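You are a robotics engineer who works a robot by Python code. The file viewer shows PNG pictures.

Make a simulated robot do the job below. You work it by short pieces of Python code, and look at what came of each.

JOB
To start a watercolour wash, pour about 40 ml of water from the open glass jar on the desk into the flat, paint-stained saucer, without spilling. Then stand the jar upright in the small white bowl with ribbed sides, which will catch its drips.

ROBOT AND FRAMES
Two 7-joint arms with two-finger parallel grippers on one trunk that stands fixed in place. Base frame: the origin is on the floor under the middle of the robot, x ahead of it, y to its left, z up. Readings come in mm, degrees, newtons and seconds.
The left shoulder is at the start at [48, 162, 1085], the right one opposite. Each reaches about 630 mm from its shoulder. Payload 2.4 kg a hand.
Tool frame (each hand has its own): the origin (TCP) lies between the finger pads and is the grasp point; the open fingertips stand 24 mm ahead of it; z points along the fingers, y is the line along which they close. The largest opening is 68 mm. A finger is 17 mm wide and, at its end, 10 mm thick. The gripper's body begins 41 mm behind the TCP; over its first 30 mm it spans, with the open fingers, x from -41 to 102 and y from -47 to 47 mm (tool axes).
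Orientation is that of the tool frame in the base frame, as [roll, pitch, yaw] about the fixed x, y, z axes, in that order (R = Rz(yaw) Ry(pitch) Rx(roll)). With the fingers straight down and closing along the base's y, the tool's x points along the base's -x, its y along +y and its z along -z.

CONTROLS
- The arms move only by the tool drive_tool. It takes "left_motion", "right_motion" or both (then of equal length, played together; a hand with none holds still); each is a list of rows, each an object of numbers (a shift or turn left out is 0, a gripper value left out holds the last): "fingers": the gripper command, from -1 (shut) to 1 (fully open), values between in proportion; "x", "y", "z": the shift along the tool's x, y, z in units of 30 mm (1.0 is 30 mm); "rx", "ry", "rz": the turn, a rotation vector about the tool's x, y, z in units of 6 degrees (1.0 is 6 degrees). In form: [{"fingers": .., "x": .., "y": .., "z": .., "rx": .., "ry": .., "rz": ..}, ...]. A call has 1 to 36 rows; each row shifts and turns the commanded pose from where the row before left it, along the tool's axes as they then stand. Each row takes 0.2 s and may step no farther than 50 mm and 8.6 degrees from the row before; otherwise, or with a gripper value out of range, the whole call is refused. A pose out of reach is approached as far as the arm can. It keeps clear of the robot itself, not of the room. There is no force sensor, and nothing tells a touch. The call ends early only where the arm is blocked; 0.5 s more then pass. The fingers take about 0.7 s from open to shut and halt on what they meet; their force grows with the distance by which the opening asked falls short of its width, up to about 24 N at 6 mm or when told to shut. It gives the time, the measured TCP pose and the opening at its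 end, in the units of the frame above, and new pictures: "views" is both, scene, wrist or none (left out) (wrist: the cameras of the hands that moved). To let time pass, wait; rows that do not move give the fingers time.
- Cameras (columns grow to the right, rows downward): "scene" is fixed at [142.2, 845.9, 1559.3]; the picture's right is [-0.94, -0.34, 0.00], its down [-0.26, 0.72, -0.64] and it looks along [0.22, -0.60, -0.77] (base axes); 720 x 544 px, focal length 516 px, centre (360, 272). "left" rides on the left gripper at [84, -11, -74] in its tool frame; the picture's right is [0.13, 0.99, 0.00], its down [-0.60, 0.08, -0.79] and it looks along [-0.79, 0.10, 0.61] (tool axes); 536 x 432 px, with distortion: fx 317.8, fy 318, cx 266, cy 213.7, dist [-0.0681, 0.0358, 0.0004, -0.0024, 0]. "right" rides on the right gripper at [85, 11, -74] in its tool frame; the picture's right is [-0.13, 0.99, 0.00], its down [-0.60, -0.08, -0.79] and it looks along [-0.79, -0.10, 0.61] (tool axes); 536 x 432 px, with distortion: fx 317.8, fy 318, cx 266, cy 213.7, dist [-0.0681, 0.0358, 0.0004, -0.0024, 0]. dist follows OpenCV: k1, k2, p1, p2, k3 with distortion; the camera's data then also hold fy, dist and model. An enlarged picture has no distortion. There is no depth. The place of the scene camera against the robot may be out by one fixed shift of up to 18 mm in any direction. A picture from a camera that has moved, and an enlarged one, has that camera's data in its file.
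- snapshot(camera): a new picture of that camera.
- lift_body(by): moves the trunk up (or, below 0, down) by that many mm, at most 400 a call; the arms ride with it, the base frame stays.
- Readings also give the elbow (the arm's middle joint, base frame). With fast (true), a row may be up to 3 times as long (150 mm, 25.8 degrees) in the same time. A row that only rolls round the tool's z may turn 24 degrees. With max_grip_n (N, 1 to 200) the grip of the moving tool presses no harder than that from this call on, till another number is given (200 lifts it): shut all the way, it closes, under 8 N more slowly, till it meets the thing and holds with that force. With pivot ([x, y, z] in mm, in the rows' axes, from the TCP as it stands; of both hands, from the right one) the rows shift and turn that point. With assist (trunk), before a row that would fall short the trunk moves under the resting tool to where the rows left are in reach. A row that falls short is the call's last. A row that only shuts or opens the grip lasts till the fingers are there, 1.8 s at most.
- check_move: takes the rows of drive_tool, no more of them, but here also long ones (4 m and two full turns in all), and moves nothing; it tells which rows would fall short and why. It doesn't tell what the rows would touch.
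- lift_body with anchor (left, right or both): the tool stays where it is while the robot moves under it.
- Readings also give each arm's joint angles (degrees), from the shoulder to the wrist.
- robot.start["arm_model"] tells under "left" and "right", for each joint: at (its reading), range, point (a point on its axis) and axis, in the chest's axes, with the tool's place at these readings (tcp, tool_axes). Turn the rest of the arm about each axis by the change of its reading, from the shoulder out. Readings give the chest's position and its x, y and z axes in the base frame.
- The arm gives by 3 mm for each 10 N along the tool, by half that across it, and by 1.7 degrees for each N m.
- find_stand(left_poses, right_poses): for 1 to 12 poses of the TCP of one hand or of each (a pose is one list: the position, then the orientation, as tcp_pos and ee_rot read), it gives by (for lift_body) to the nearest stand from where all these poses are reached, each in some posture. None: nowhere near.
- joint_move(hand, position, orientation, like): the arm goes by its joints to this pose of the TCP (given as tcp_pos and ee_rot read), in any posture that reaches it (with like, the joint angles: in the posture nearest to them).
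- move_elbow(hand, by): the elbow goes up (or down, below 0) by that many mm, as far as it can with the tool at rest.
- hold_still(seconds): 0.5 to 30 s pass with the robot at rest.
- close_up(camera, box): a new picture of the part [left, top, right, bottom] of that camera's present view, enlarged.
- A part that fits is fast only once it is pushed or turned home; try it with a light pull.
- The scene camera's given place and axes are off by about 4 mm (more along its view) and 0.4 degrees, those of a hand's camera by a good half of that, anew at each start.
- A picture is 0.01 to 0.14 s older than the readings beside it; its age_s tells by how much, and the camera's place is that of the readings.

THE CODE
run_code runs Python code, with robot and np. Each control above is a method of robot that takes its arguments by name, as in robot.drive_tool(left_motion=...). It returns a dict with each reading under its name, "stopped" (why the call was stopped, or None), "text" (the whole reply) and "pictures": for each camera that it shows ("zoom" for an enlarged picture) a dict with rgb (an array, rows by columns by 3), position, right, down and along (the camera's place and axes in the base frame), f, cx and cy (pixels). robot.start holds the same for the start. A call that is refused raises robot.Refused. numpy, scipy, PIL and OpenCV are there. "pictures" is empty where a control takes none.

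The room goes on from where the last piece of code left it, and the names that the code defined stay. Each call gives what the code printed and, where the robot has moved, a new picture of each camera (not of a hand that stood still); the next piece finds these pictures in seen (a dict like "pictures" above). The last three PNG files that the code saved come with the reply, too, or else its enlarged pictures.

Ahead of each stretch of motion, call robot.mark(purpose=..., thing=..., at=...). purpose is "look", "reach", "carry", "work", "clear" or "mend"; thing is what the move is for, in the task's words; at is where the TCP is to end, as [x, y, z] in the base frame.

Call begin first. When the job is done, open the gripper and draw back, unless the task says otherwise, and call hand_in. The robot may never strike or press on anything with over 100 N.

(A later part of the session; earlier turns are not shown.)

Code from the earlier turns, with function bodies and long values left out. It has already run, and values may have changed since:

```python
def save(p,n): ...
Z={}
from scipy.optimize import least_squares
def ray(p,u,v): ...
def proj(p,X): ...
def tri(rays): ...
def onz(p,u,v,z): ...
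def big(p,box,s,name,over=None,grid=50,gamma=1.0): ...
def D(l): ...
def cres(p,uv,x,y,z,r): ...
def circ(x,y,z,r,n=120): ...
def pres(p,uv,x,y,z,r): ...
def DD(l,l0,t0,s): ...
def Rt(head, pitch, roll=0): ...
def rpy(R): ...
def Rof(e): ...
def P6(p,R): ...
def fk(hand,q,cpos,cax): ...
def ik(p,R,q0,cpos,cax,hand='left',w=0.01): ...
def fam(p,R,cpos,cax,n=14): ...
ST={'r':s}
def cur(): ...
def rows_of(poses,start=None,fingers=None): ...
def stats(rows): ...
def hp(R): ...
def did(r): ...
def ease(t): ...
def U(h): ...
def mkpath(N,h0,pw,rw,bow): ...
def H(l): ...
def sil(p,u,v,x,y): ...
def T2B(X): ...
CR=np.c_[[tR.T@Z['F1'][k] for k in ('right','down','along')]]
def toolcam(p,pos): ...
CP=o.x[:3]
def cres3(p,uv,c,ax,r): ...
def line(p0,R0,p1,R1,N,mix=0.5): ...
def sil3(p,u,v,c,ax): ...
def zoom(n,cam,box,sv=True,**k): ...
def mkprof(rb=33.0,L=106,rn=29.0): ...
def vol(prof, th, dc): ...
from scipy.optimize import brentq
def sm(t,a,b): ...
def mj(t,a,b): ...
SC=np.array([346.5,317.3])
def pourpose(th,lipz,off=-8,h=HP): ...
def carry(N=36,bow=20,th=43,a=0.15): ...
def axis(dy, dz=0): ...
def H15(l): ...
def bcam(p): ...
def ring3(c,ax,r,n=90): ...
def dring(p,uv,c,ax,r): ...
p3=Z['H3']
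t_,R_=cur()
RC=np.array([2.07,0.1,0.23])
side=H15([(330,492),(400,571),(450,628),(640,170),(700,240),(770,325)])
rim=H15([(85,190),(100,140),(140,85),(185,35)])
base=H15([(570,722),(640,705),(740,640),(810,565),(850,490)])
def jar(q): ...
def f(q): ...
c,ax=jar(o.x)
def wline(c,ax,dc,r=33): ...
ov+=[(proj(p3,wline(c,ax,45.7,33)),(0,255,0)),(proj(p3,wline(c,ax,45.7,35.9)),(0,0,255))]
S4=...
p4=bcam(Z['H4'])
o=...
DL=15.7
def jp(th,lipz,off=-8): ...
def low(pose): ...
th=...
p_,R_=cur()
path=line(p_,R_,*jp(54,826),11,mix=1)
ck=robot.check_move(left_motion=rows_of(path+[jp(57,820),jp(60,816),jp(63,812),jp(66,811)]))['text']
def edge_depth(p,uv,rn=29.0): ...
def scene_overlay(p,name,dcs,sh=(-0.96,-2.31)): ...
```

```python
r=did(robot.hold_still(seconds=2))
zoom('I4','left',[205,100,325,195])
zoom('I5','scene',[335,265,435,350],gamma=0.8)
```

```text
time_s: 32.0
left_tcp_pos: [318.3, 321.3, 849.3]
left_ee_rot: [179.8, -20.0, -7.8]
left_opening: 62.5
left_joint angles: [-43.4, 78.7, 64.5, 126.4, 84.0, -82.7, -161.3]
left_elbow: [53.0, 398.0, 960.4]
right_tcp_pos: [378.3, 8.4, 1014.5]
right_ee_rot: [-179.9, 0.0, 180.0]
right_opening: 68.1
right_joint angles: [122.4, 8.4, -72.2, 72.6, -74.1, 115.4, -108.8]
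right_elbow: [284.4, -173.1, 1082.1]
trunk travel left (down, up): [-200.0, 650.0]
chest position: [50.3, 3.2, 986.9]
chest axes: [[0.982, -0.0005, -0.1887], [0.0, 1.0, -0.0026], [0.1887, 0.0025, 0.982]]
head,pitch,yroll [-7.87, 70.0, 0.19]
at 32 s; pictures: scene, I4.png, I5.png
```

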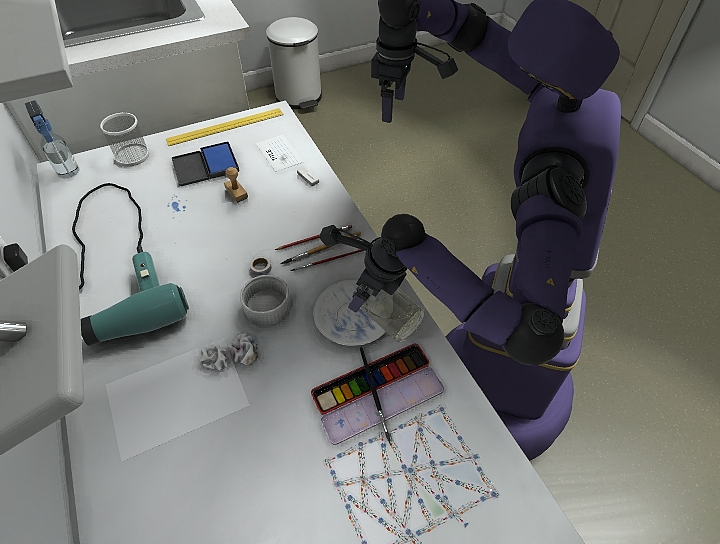

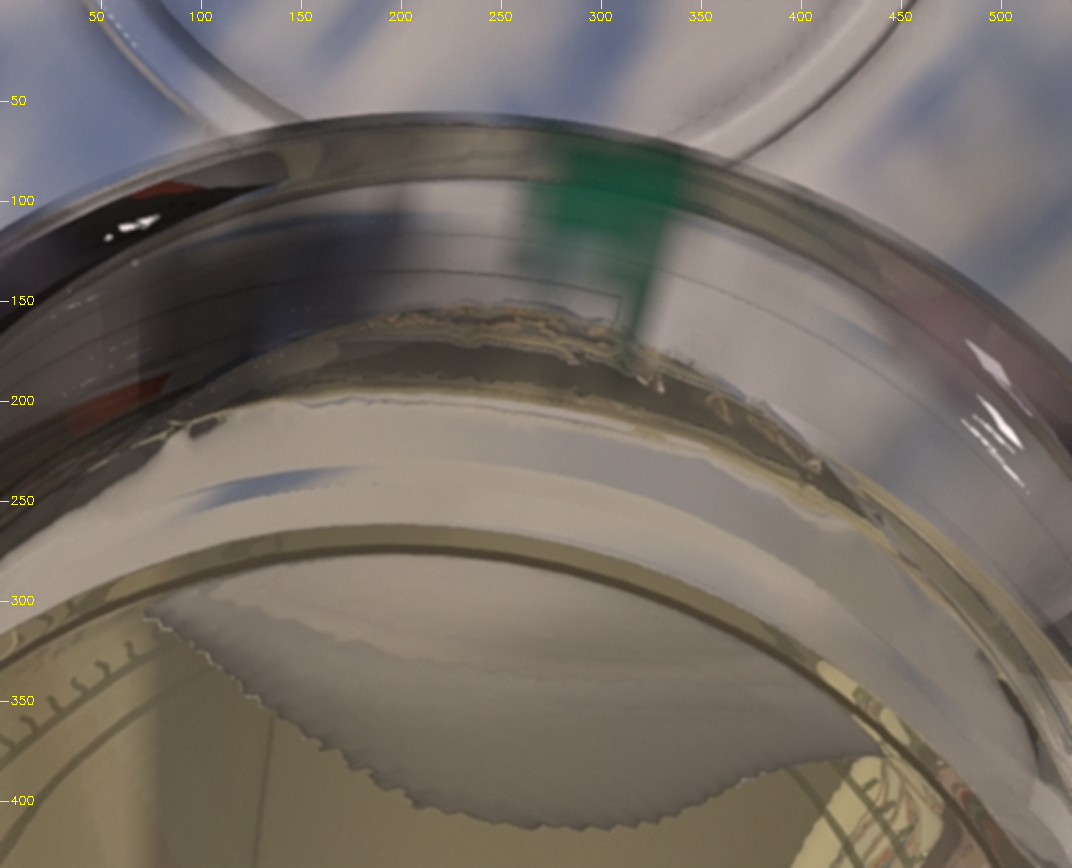

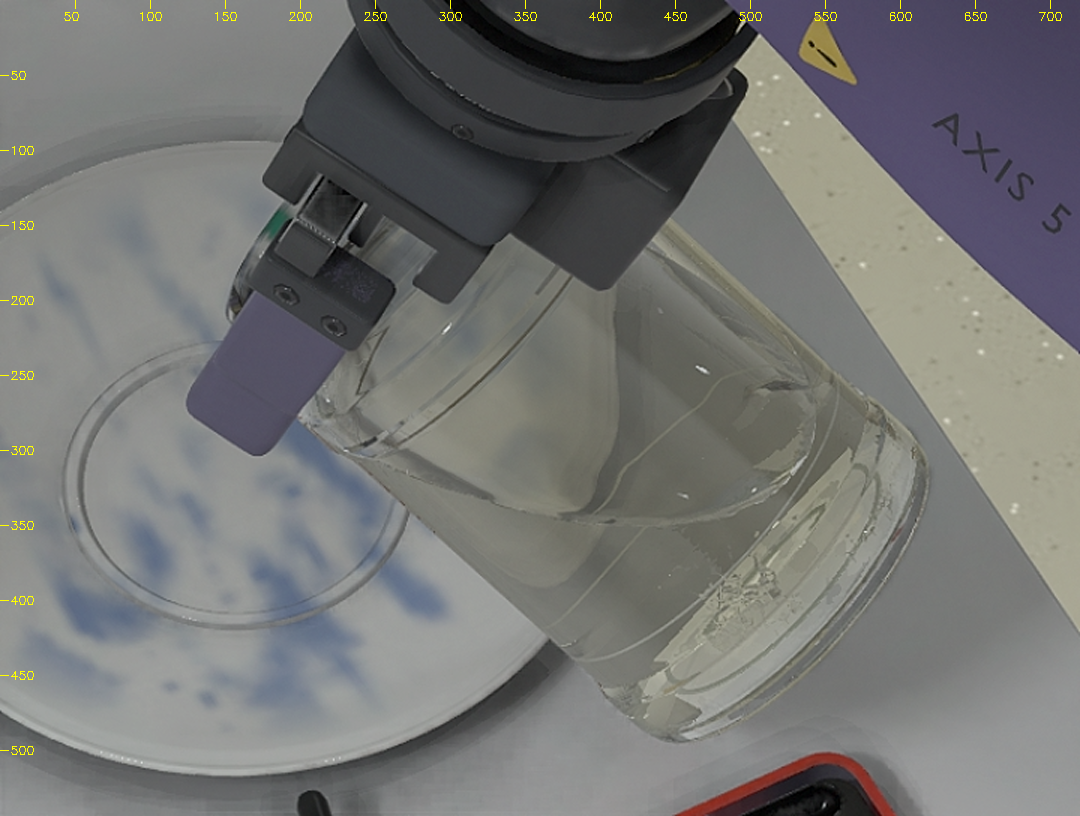

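```python
def lz(th): return np.interp(th,[54,57,60,63,66],[825,820,816,812,811])
def grab(n,cam,box):
    r=robot.close_up(camera=cam,box=box);Z[n]=r['pictures']['zoom'];Z[n]['st']=ST['r'];return r.get('time_s')
ths=[55,56.5,58.3,60.1,61.8,63.1,64.0,64.5,64.5,64.5]
path=[jp(t,lz(t)) for t in ths]
back=[jp(t,lz(t)) for t in (63.7,62.2,60.9,60.3)]
rows=rows_of(path);rb=rows_of(back,start=path[-1])
r1=robot.drive_tool(left_motion=rows);ST['r']=r1
ta=grab('J1','scene',[305,265,435,360]);tb=grab('J2','left',[125,0,405,220])
r2=robot.drive_tool(left_motion=rb)
print(r1['time_s'],r1['left_tcp_pos'],r1['left_ee_rot'],r1['stopped'],ta,tb);did(r2)
big(Z['J1'],[0,0,720,544],1.5,'J1.png',gamma=0.8);big(Z['J2'],[0,0,536,434],2,'J2.png',gamma=0.8)
zoom('J3','left',[205,100,325,195])
```

```text
34.0 [324.6, 322.0, 839.9] [-180.0, -9.8, -8.0] None None None
time_s: 35.3
left_tcp_pos: [321.2, 322.3, 842.3]
left_ee_rot: [-179.9, -14.0, -8.0]
left_opening: 62.5
left_joint angles: [-43.7, 84.2, 62.0, 122.4, 86.2, -84.8, -160.6]
left_elbow: [71.7, 404.7, 973.6]
right_tcp_pos: [378.4, 8.4, 1014.5]
right_ee_rot: [-179.9, 0.0, 180.0]
right_opening: 68.1
right_joint angles: [122.4, 8.4, -72.2, 72.6, -74.1, 115.4, -108.8]
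right_elbow: [286.2, -172.6, 1081.0]
left joints allow a turn about the tool's z of: [10.0, -330.0]
trunk travel left (down, up): [-200.0, 650.0]
chest position: [50.4, 3.2, 986.9]
chest axes: [[0.982, -0.0005, -0.1889], [0.0, 1.0, -0.0026], [0.1889, 0.0025, 0.982]]
head,pitch,yroll [-7.98, 76.0, -0.1]
at 36 s; pictures: scene, left, J1.png, J2.png, J3.png
```

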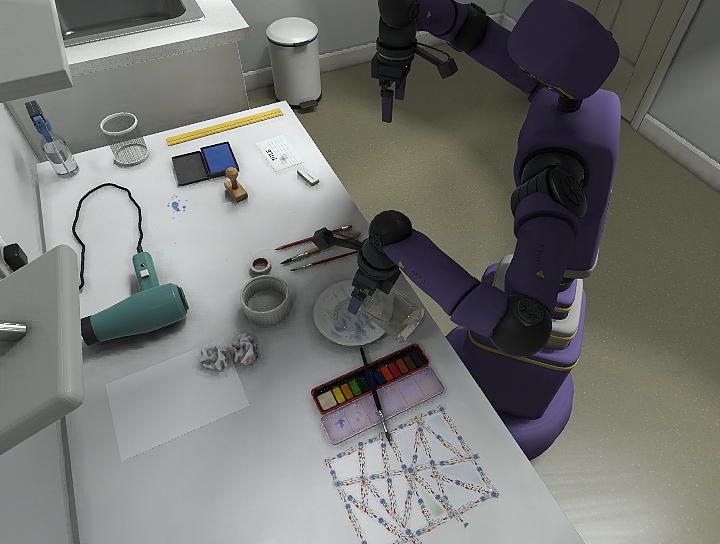

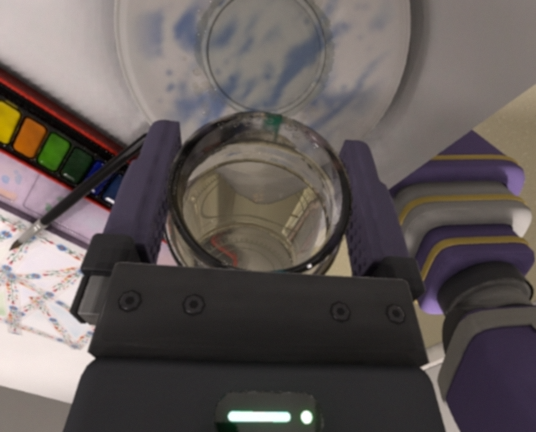

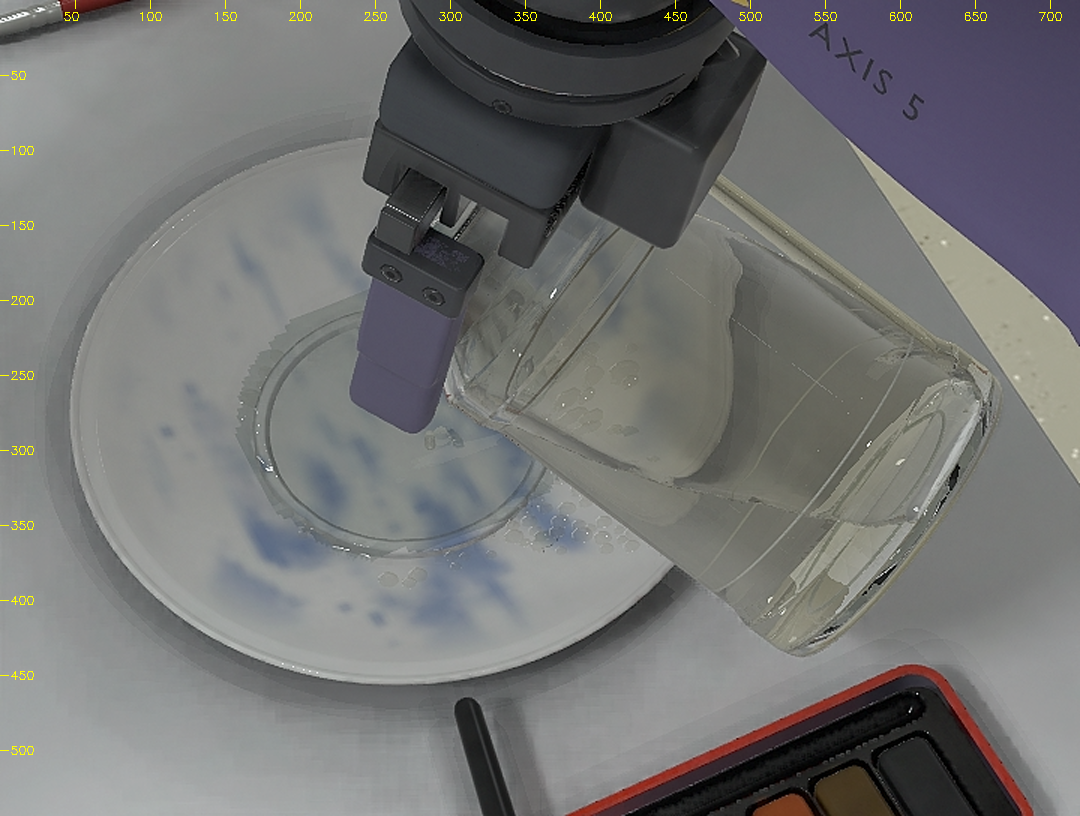

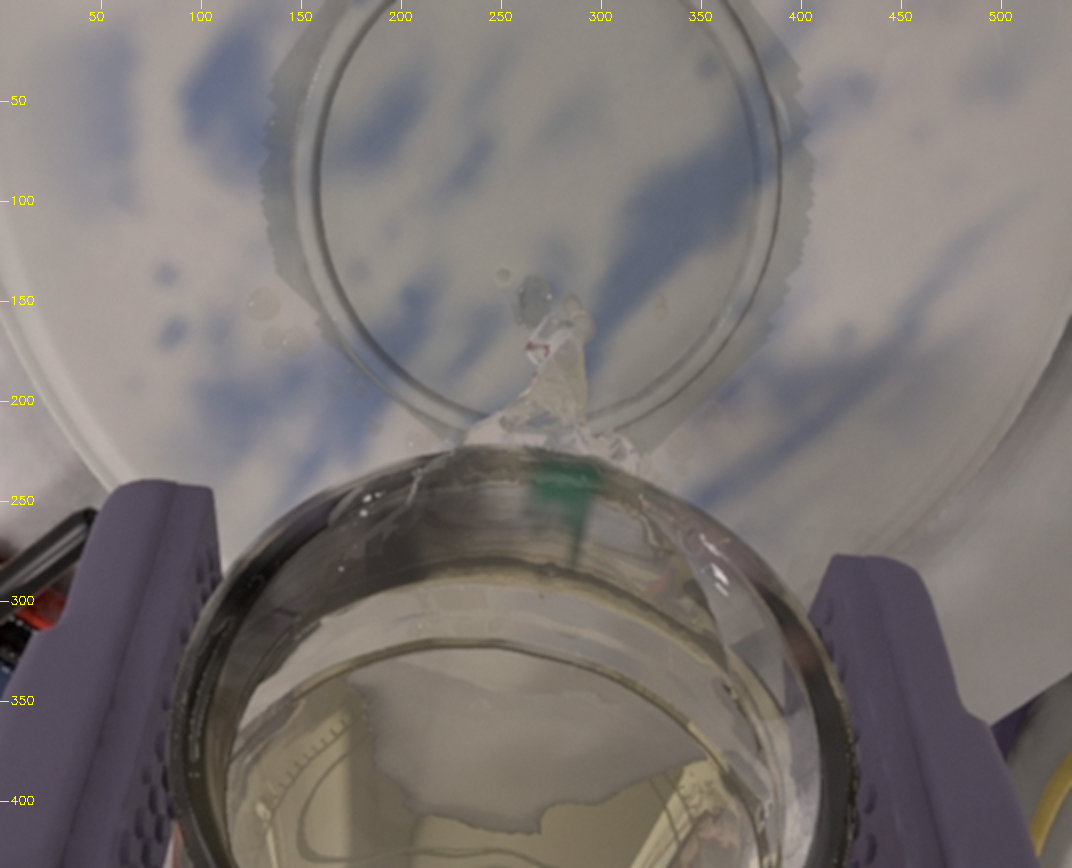

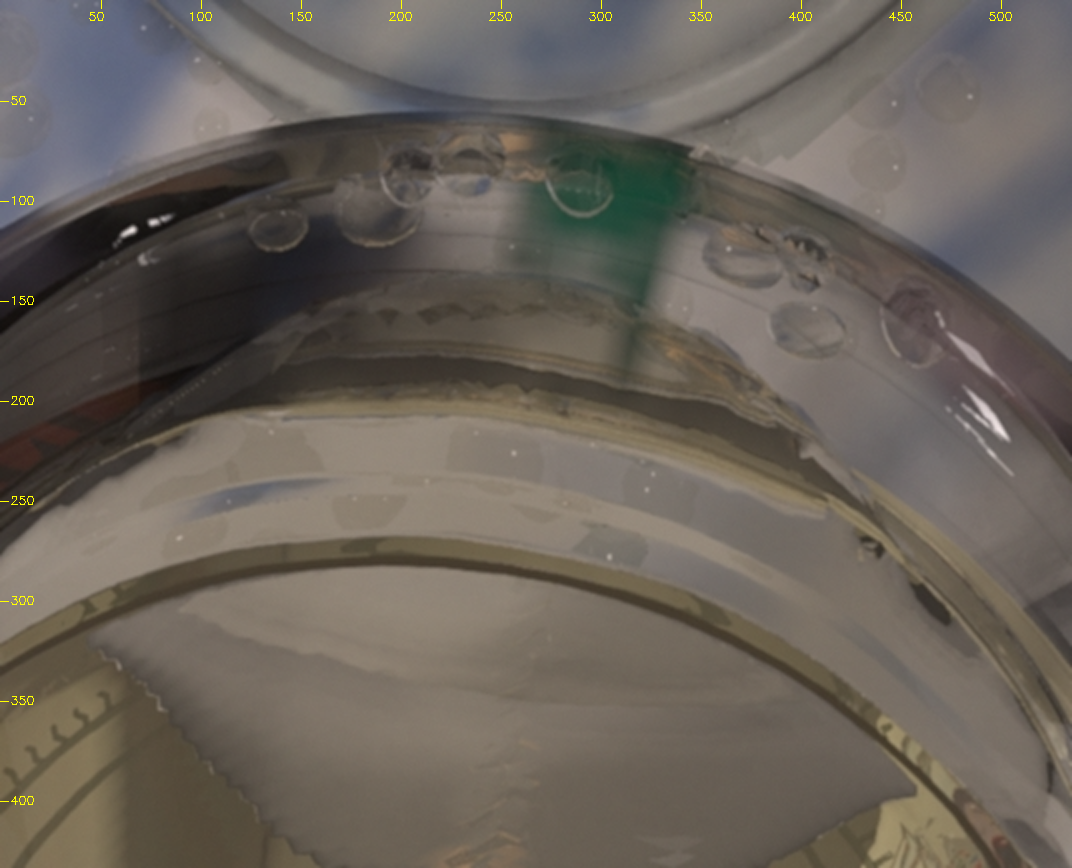

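```python
print('water',edge_depth(Z['J3'],H([(500,273),(400,280),(600,290),(320,305),(700,332),(780,400),(230,360)])))
zoom('K1','scene',[305,265,435,360],gamma=0.8)
zoom('K2','left',[125,0,405,220],gamma=0.8)
zoom('K3','left',[205,100,325,195])
for rb_,L in [(33,106),(33,110),(32.5,108),(33.5,108)]:
    pr=mkprof(rb_,L)
    for dth in (0,-1.3):
        V=lambda th,d:vol(pr,th+dth,d+29*np.tan(np.radians(th+dth)))
        print(rb_,L,dth,round(V(54.3,8.4),1),[round(V(54.3,8.4)-V(60.3,d),1) for d in (5,6,7,8)],'upright',round(vol(pr,0,45.7),1))
```

```text
water [[ 6.17 56.97]
 [ 6.78 56.68]
 [ 6.35 56.83]
 [ 8.02 56.34]
 [ 7.3  56.04]
 [ 9.58 55.5 ]
 [10.7  56.25]]
33 106 0 198.0 [np.float64(25.1), np.float64(28.3), np.float64(31.4), np.float64(34.6)] upright 208.6
33 106 -1.3 204.4 [np.float64(22.9), np.float64(26.2), np.float64(29.4), np.float64(32.6)] upright 208.6
33 110 0 211.7 [np.float64(25.3), np.float64(28.5), np.float64(31.8), np.float64(35.0)] upright 222.2
33 110 -1.3 218.1 [np.float64(22.8), np.float64(26.1), np.float64(29.4), np.float64(32.7)] upright 222.2
32.5 108 0 198.9 [np.float64(24.4), np.float64(27.6), np.float64(30.7), np.float64(33.8)] upright 209.0
32.5 108 -1.3 205.2 [np.float64(22.1), np.float64(25.3), np.float64(28.5), np.float64(31.7)] upright 209.0
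33.5 108 0 210.8 [np.float64(26.0), np.float64(29.3), np.float64(32.5), np.float64(35.8)] upright 221.9
33.5 108 -1.3 217.4 [np.float64(23.7), np.float64(27.0), np.float64(30.3), np.float64(33.7)] upright 221.9
at 40 s; pictures: K1.png, K2.png, K3.png
```

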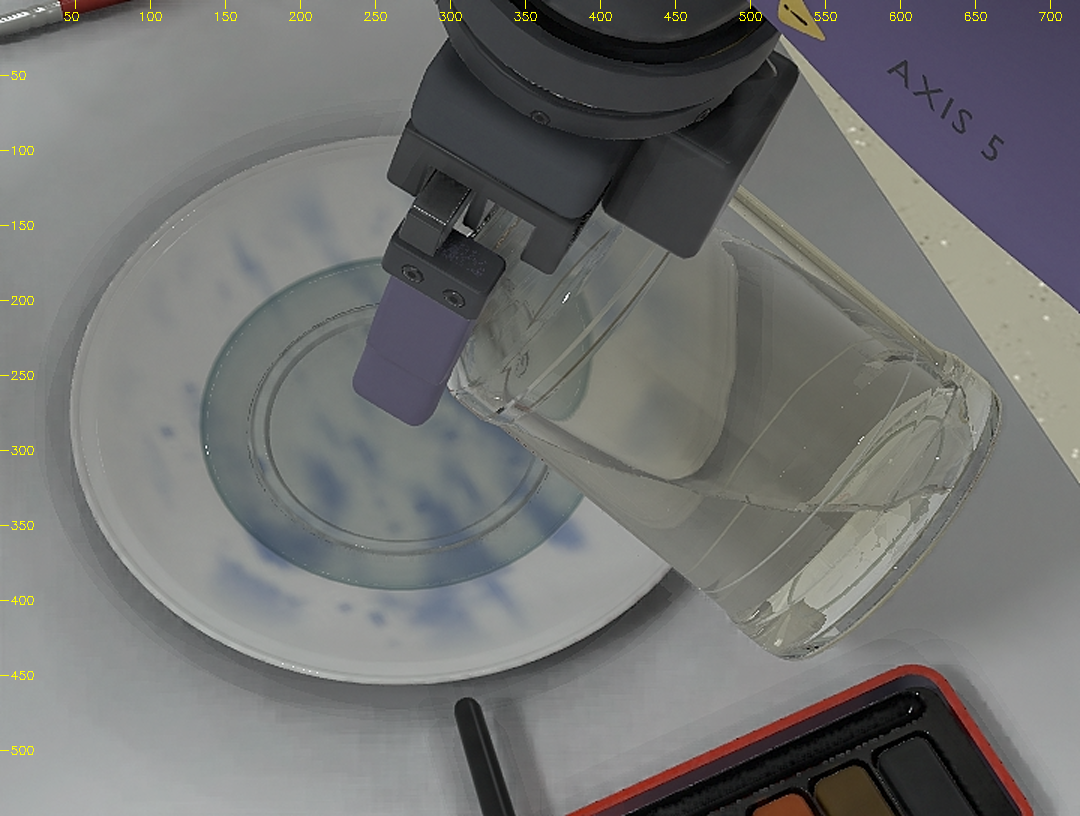

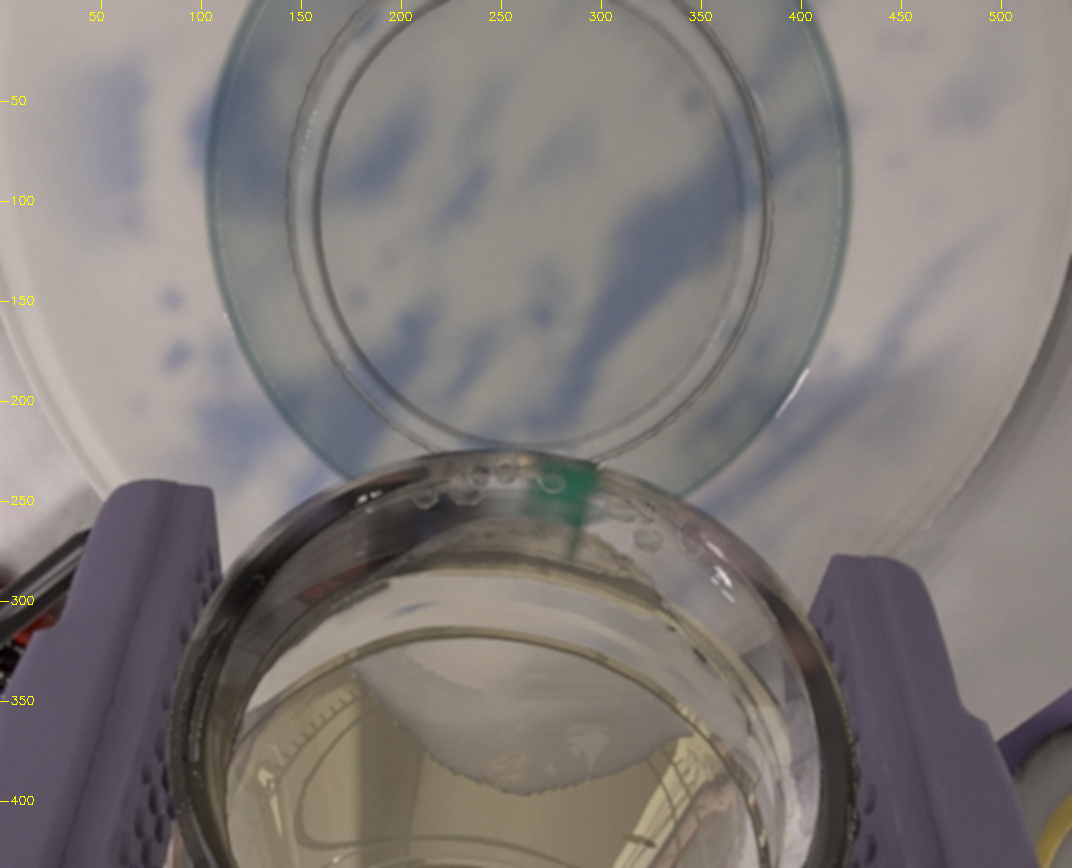

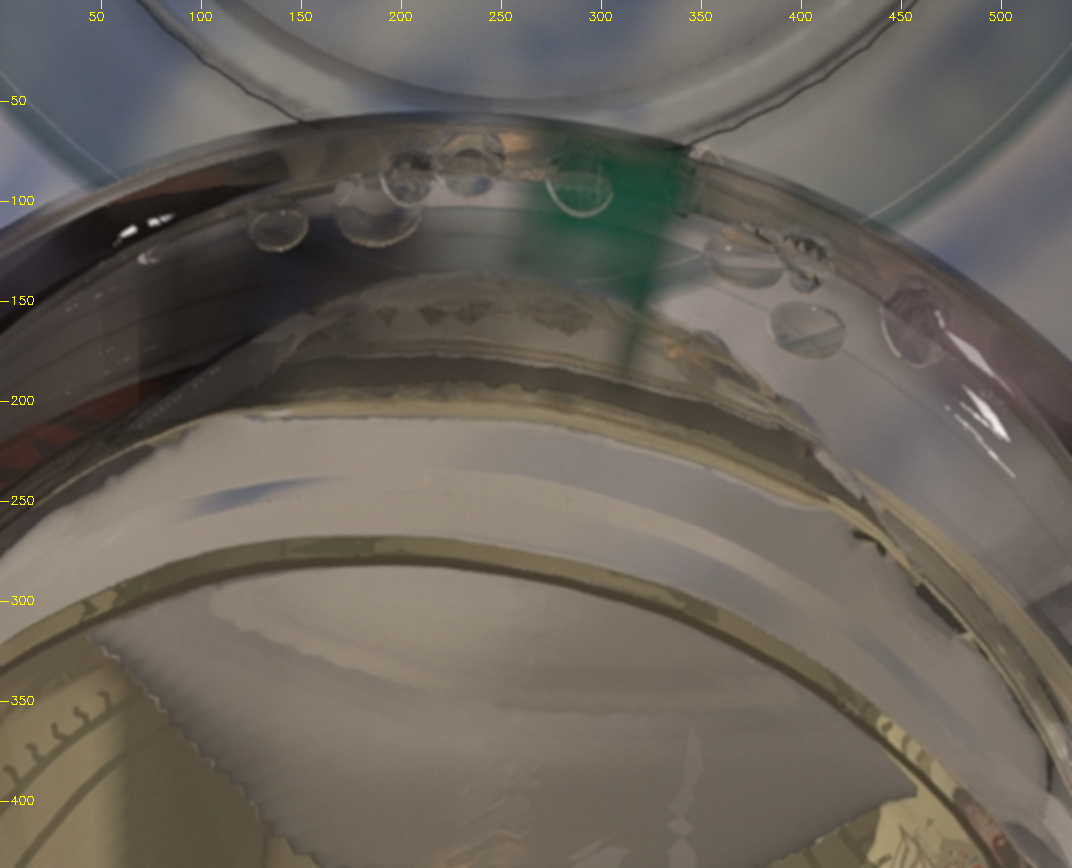

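```python
pud1=H15([(200,425),(215,360),(270,295),(350,260),(215,490),(280,555),(400,590),(490,572),(570,510)])
pud2=H([(250,0),(215,100),(206,190),(225,310),(280,410),(350,480),(810,0),(845,110),(852,190),(830,320),(780,415),(690,495)])
pk2=bcam(Z['K2'])
for zz in (744,746,748,750):
    o1=least_squares(lambda q:pres(Z['K1'],pud1,q[0],q[1],zz,q[2]),[346,317,46]);o2=least_squares(lambda q:pres(pk2,pud2,q[0],q[1],zz,q[2]),[346,317,46]);print(zz,o1.x,o2.x)
# saucer profile from dry stains, hand views L3 (side) and H4 (above)
st={'d1':((609,717),(372,43)),'d2':((843,497),(221,438)),'d3':((862,461),(223,488)),'d4':((391,535),(669,275)),'d5':((530,411),(548,455)),'d6':((692,448),(385,440)),'d7':((265,371),(805,485)),'d8':((538,703),(465,45))}
for k,(a,b) in st.items():
    X,e=tri([ray(Z['L3'],*H([a])[0]),ray(p4,*H([b])[0])]);print(k,X,round(np.hypot(*(X[:2]-SC)),1),np.round(e,1))
pr=mkprof(33,108)
from scipy.interpolate import RegularGridInterpolator
TH=np.arange(50,72.1,1);HH=np.arange(-12,12.1,1.)
def mk(dth): return np.array([[vol(pr,t+dth,29*np.tan(np.radians(t+dth))-h/np.cos(np.radians(t+dth))) for h in HH] for t in TH])
def sim(seq,V,tab,k,n,h0):
    T=np.arange(len(seq))*0.2;V0=V
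    for t in np.arange(0,T[-1]+0.3,0.01):
        th=np.interp(t,T,seq);i=min(int(th-50),len(TH)-2);row=tab[i]+(tab[i+1]-tab[i])*(th-TH[i])
        h=np.interp(V,row,HH)
        V-=k*max(h-h0,0)**n*0.01
    return V0-V
seq1=[54.3]+ths+[64.5]+[63.7,62.2,60.9,60.3]
cands={'a':[60.3,61.3,63,64.7,65.7,66,66,65.2,63.2,61.6,61],'b':[60.3,61.3,63,64.7,65.7,66,66,66,66,65.2,63.2,61.6,61],'c':[60.3,61.3,63,64.7,66,66.5,66.5,65.7,63.7,62,61],'d':[60.3,61.3,63,64.5,65.3,65.5,65.5,65.5,65.5,65.5,64.7,63.2,61.6,61]}
for dth in (0,-1.3):
    tab=mk(dth);V=lambda th,d:vol(pr,th+dth,d+29*np.tan(np.radians(th+dth)))
    Va,Vb=V(54.3,8.4),V(60.3,6.2)
    for n,h0 in [(2,0),(1.5,0),(1.5,0.5),(2,-0.8),(1,0.5)]:
        try:k=brentq(lambda k:sim(seq1,Va,tab,k,n,h0)-(Va-Vb),0.05,300)
        except Exception as e: print(dth,n,h0,'no');continue
        print(dth,n,h0,round(k,2),round(Va-Vb,1),{c:round(Va-Vb+sim(q,Vb,tab,k,n,h0),1).item() for c,q in cands.items()})
```

```text
744 [348.35 313.18  46.82] [344.16 318.37  47.16]
746 [347.85 314.48  46.7 ] [344.58 318.41  46.66]
748 [347.34 315.79  46.59] [345.   318.45  46.17]
750 [346.83 317.1   46.47] [345.43 318.5   45.67]
d1 [395.27 340.76 747.31] 54.1 [0.1 0.1]
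d2 [340.14 370.68 747.33] 53.8 [0. 0.]
d3 [332.24 371.32 748.16] 55.9 [0.1 0.1]
d4 [363.33 294.88 740.49] 28.0 [0.4 0.4]
d5 [335.4  315.85 740.01] 11.2 [0.2 0.2]
d6 [338.62 344.25 740.47] 28.1 [0.3 0.3]
d7 [329.71 271.48 746.32] 48.8 [0.5 0.5]
d8 [395.19 326.83 745.41] 49.6 [0.2 0.2]
0 2 0 2.68 29.1 {'a': 39.3, 'b': 41.9, 'c': 41.8, 'd': 39.8}
0 1.5 0 4.19 29.1 {'a': 39.8, 'b': 42.7, 'c': 42.0, 'd': 40.9}
0 1.5 0.5 6.09 29.1 {'a': 39.4, 'b': 42.0, 'c': 41.8, 'd': 39.7}
0 2 -0.8 1.47 29.1 {'a': 39.9, 'b': 42.8, 'c': 42.0, 'd': 41.2}
0 1 0.5 8.56 29.1 {'a': 40.1, 'b': 43.1, 'c': 42.3, 'd': 41.1}
-1.3 2 0 3.03 26.8 {'a': 36.8, 'b': 39.3, 'c': 39.3, 'd': 37.1}
-1.3 1.5 0 4.53 26.8 {'a': 37.2, 'b': 40.0, 'c': 39.5, 'd': 38.1}
-1.3 1.5 0.5 6.88 26.8 {'a': 36.8, 'b': 39.3, 'c': 39.4, 'd': 36.9}
-1.3 2 -0.8 1.59 26.8 {'a': 37.3, 'b': 40.2, 'c': 39.5, 'd': 38.4}
-1.3 1 0.5 9.1 26.8 {'a': 37.4, 'b': 40.2, 'c': 39.6, 'd': 38.2}
at 40 s; pictures: none, as the robot has not moved
```

```python
seq=[61.3,63,64.7,65.7,66,66,66,66,65.2,63.3,62,61.5]
offs=[-6,-3,-1,0,0,0,0,0,0,0,0,0]
path=[jp(t,np.interp(t,[60,63,66],[818,814.5,811]),o_) for t,o_ in zip(seq,offs)]
print([round(low(w)[1],1).item() for w in path])
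r=did(robot.drive_tool(left_motion=rows_of(path)))
zoom('M0','scene',[305,265,435,360],gamma=0.8)
robot.hold_still(seconds=1.5)
zoom('M2','left',[125,0,405,220],gamma=0.8)
zoom('M3','left',[205,100,325,195])
```

```text
[12.7, 11.9, 11.2, 11.4, 11.5, 11.5, 11.5, 11.5, 11.3, 10.1, 9.9, 8.9]
time_s: 44.4
left_tcp_pos: [330.6, 319.4, 844.1]
left_ee_rot: [-179.8, -13.0, -7.8]
left_opening: 62.5
left_joint angles: [-43.5, 87.6, 60.8, 120.1, 87.2, -84.1, -159.7]
left_elbow: [83.2, 404.4, 977.4]
right_tcp_pos: [378.4, 8.4, 1014.5]
right_ee_rot: [-179.9, 0.0, 180.0]
right_opening: 68.1
right_joint angles: [122.4, 8.4, -72.2, 72.6, -74.1, 115.4, -108.8]
right_elbow: [285.3, -173.3, 1082.1]
left joints allow a turn about the tool's z of: [10.0, -330.0]
trunk travel left (down, up): [-200.0, 650.0]
chest position: [50.4, 3.2, 986.9]
chest axes: [[0.982, -0.0005, -0.1889], [0.0, 1.0, -0.0025], [0.1889, 0.0025, 0.982]]
head,pitch,yroll [-7.76, 77.0, -0.19]
at 47 s; pictures: scene, left, M0.png, M2.png, M3.png
```

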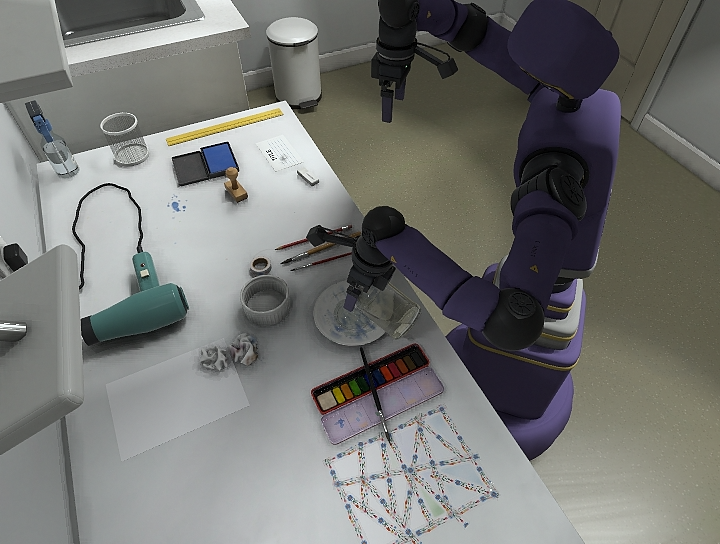

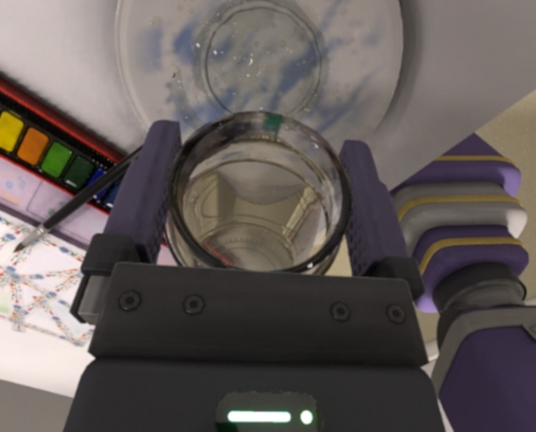

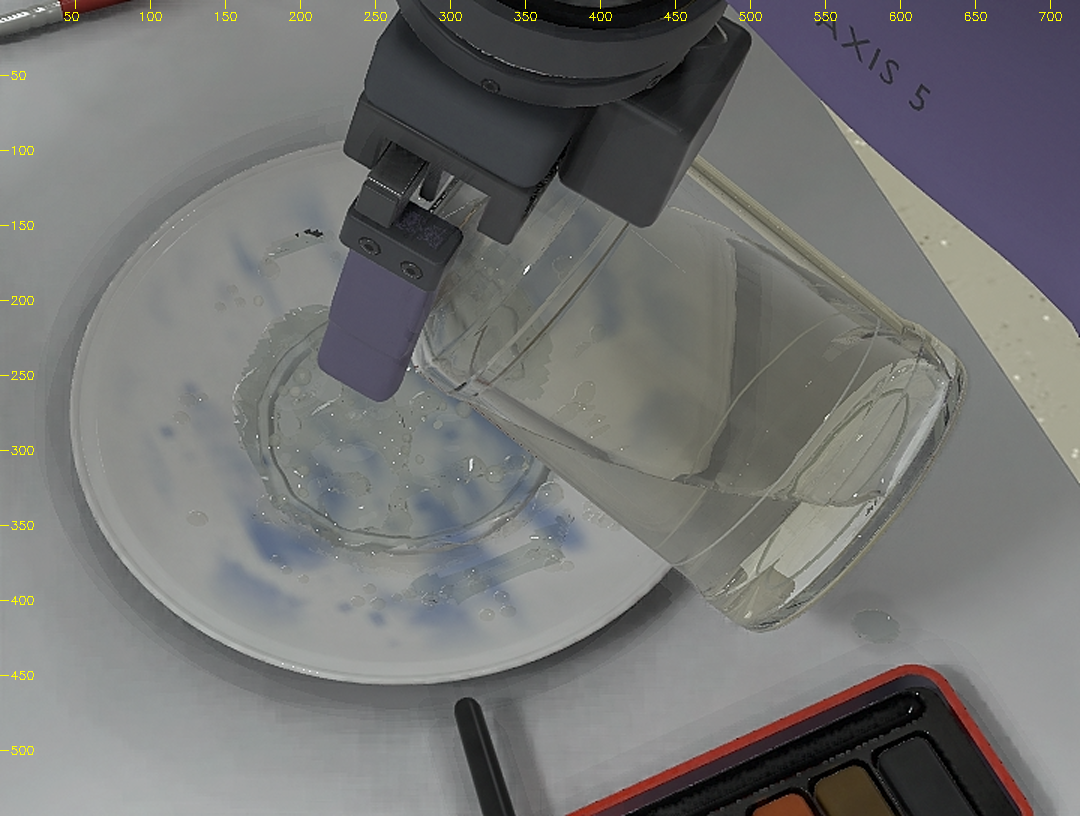

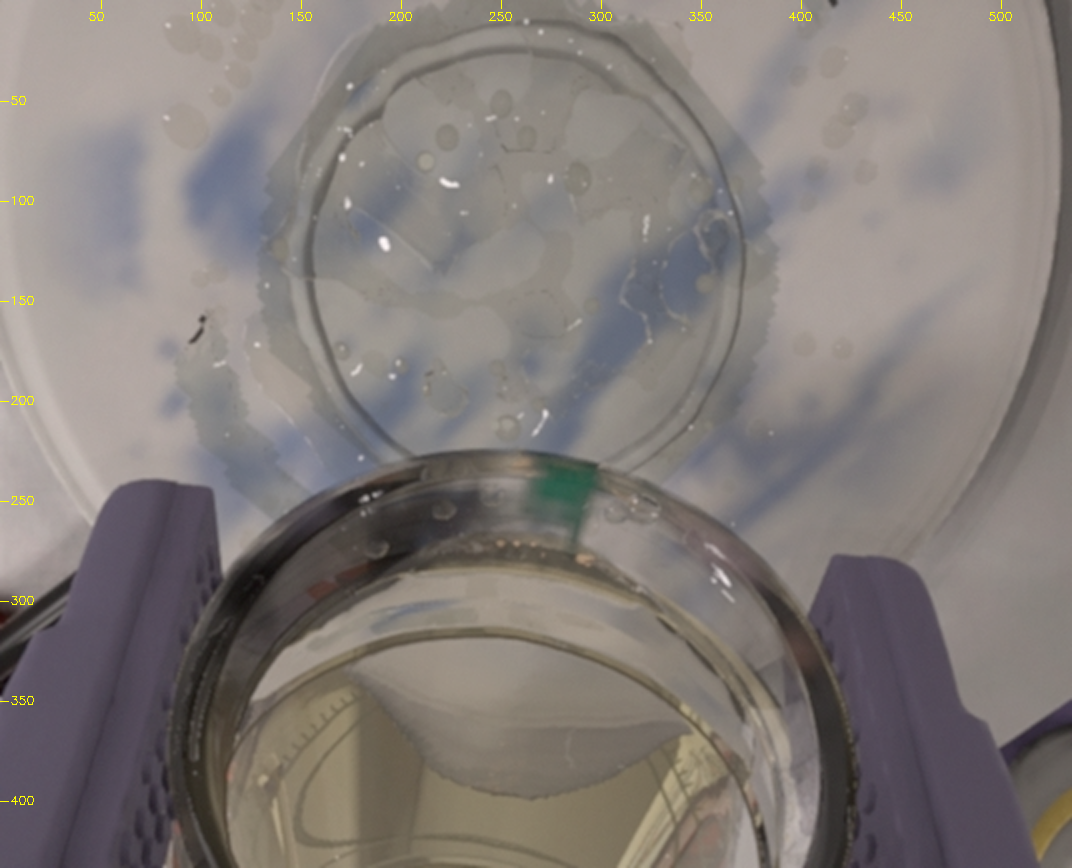

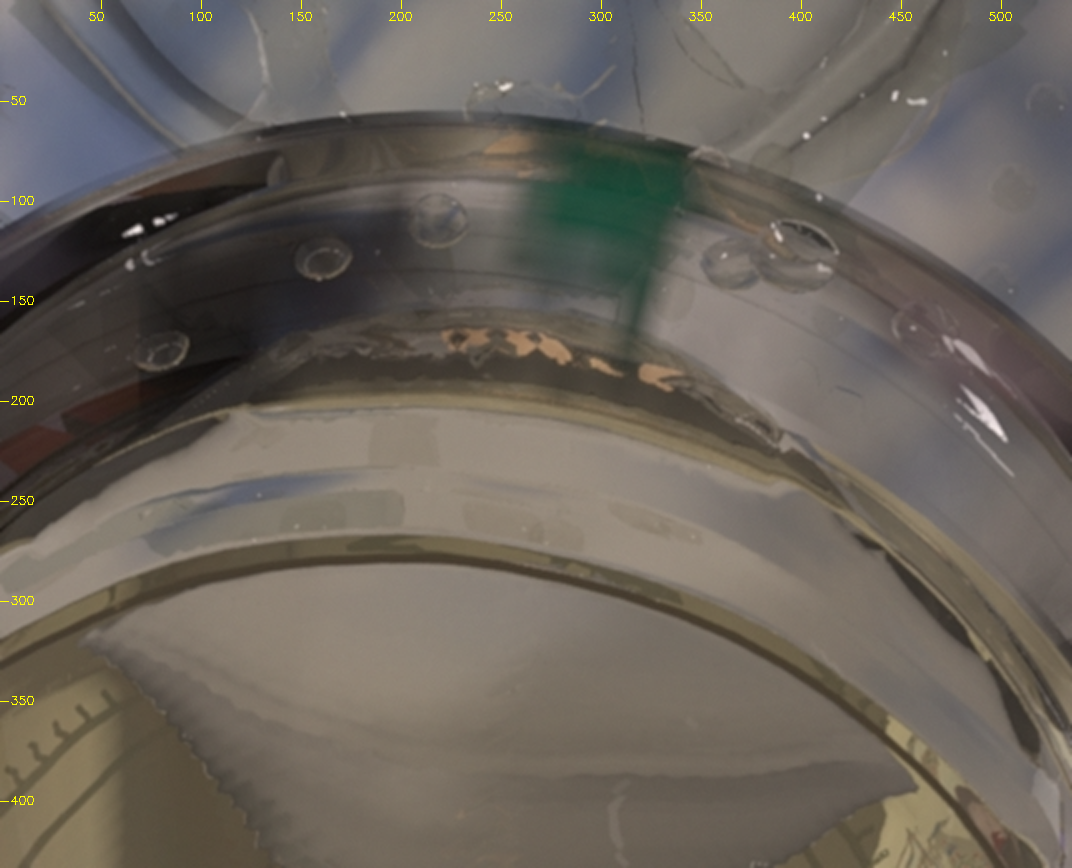

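```python
print('water',edge_depth(Z['M3'],H([(500,309),(400,315),(600,326),(300,345),(700,380),(770,425)])))
for dth in (0,-1.3):
    V=lambda th,d:vol(pr,th+dth,d+29*np.tan(np.radians(th+dth)))
    print(dth,[round(V(54.3,8.4)-V(61.3,d),1) for d in (8.3,8.8,9.3)])
print('spot',onz(Z['M0'],*H15([(877,626)])[0],737),onz(Z['M0'],*H15([(853,626)])[0],737))
zoom('N1','scene',[305,265,435,360],gamma=0.8)
zoom('N2','left',[125,0,405,220],gamma=0.8)
zoom('N3','left',[205,100,325,195])
```

```text
water [[ 8.82 61.76]
 [ 9.42 61.46]
 [ 8.94 61.46]
 [10.85 60.68]
 [10.69 61.16]
 [11.67 59.6 ]]
0 [np.float64(42.4), np.float64(44.0), np.float64(45.5)]
-1.3 [np.float64(40.2), np.float64(41.8), np.float64(43.4)]
spot [229.76 325.98 737.  ] [234.83 327.82 737.  ]
at 50 s; pictures: N1.png, N2.png, N3.png
```

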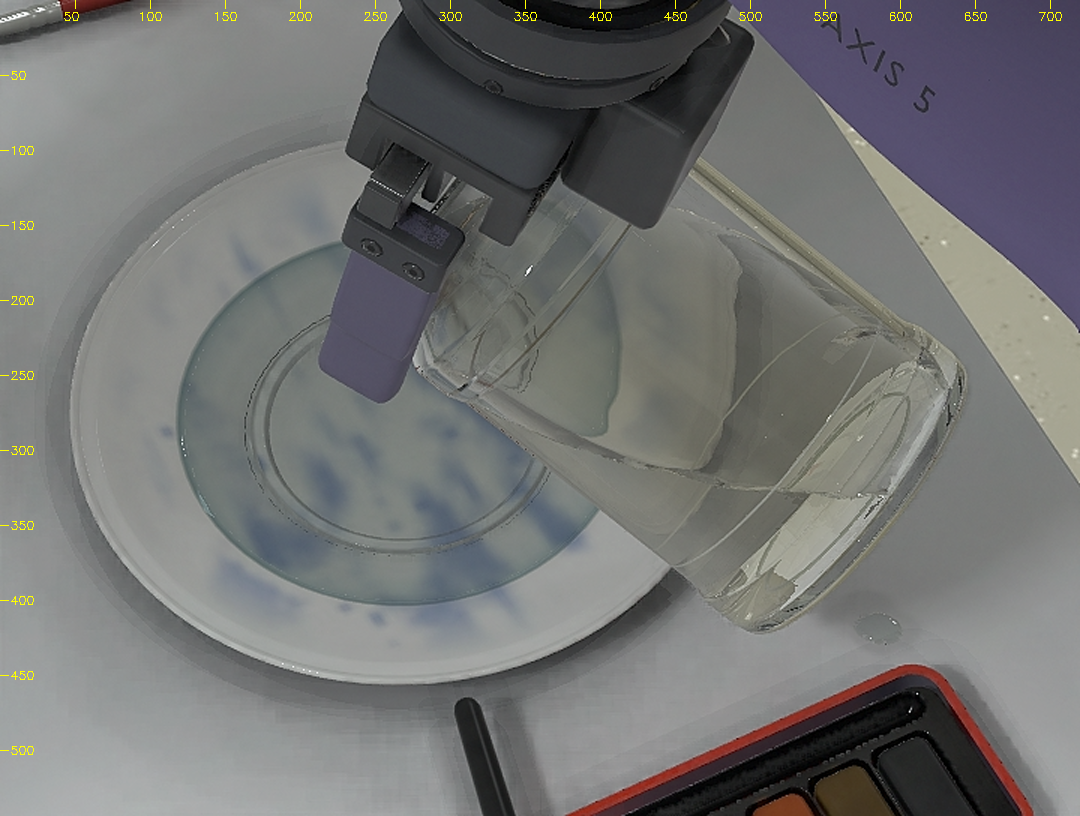

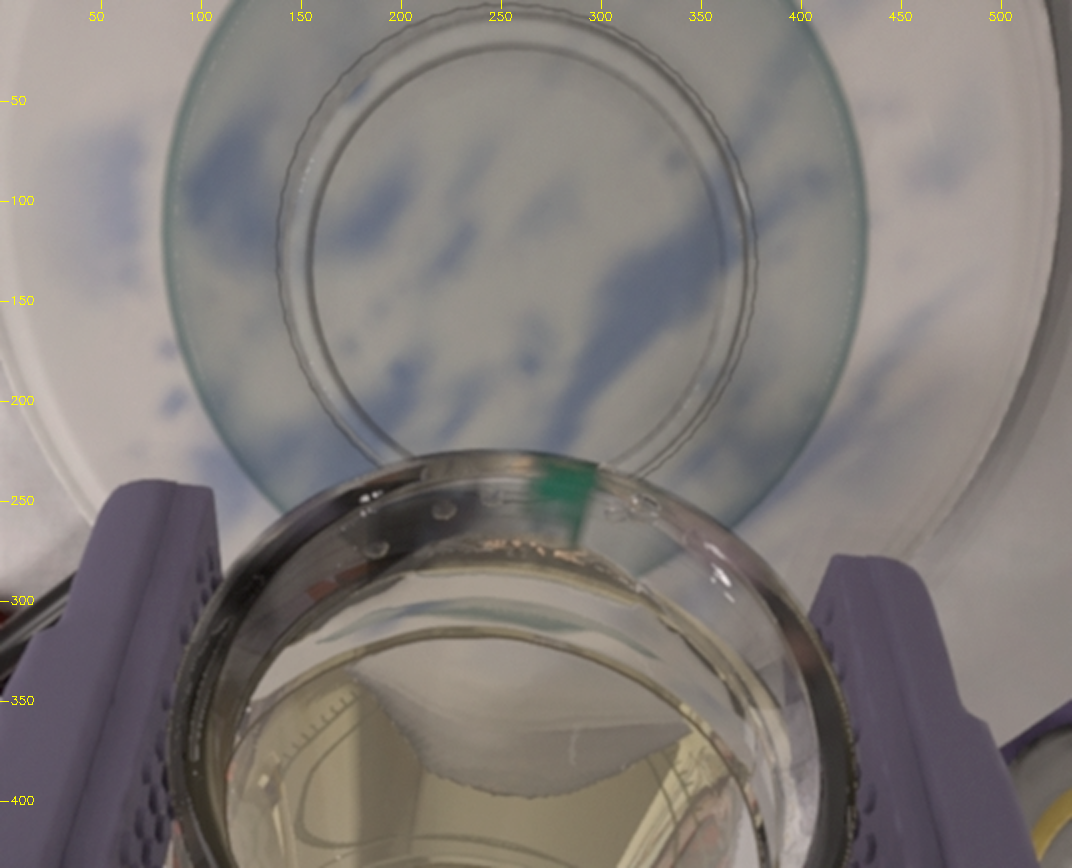

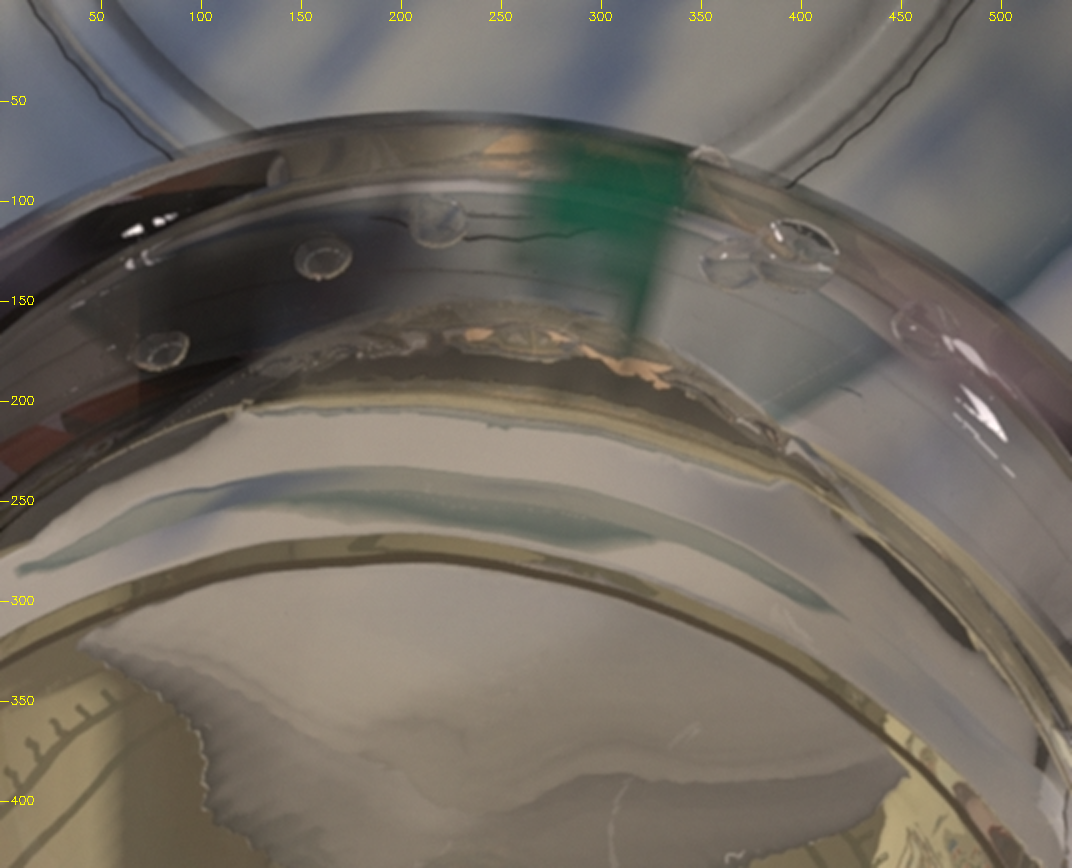

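```python
print('settled',edge_depth(Z['N3'],H([(500,298),(400,308),(600,312)])))
BW=np.array([511.7,353.2]);HB=10
p_,R_=cur();h0,pt0,_=hp(R_)
pe=np.r_[BW-116*U(6)[:2],902]
path=[];N=20
for i in range(1,N+1):
    t=i/N;pos=p_+(pe-p_)*sm(t,0.15,1);pos[2]=p_[2]+(pe[2]-p_[2])*sm(t,0,0.85)
    path.append((pos,Rt(h0+(6-h0)*sm(t,0.1,1),pt0+(35-pt0)*sm(t,0,1))))
print([round(low(w)[1]) for w in path],stats(rows_of(path)))
nxt=line(*path[-1],np.r_[BW,905],Rt(HB,DL),4)+[(np.r_[BW,850],Rt(HB,DL))]
def chunk(poses): return rows_of(poses)
ck=robot.check_move(left_motion=rows_of(path+nxt))['text'];print(ck)
if 'every row' in ck:
    robot.mark(purpose='carry',thing='jar into the small white ribbed bowl',at=[511.7,353.2,853])
    r=did(robot.drive_tool(left_motion=rows_of(path)))
    zoom('O1','left',[185,0,345,130],gamma=0.8)
    zoom('O2','left',[135,90,385,290])
    zoom('O3','scene',[225,245,400,360],gamma=0.8)
```

```text
settled [[ 8.   60.94]
 [ 8.88 60.91]
 [ 7.92 60.47]]
[9, 10, 10, 7, 6, 4, 8, 13, 19, 25, 30, 32, 35, 37, 39, 38, 36, 34, 33, 33] (20, np.float64(7.708619779849696), np.float64(3.3405334038725343))
every row is in reach
time_s: 56.8
left_tcp_pos: [396.2, 341.7, 901.7]
left_ee_rot: [179.7, -54.7, 6.1]
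left_opening: 62.5
left_joint angles: [-43.5, 78.3, 63.0, 127.5, 56.5, -55.4, -139.1]
left_elbow: [51.4, 398.7, 959.0]
right_tcp_pos: [378.4, 8.3, 1014.5]
right_ee_rot: [-179.9, 0.0, 180.0]
right_opening: 68.1
right_joint angles: [122.6, 8.3, -72.1, 72.4, -74.0, 115.5, -108.9]
right_elbow: [286.6, -172.1, 1081.9]
left joints allow a turn about the tool's z of: [30.0, -360.0]
trunk travel left (down, up): [-200.0, 650.0]
chest position: [50.7, 1.5, 986.3]
chest axes: [[0.9818, -0.0005, -0.19], [0.0, 1.0, -0.0026], [0.19, 0.0025, 0.9818]]
head,pitch,yroll [5.86, 35.3, 0.17]
at 57 s; pictures: scene, left, O1.png, O2.png, O3.png
```

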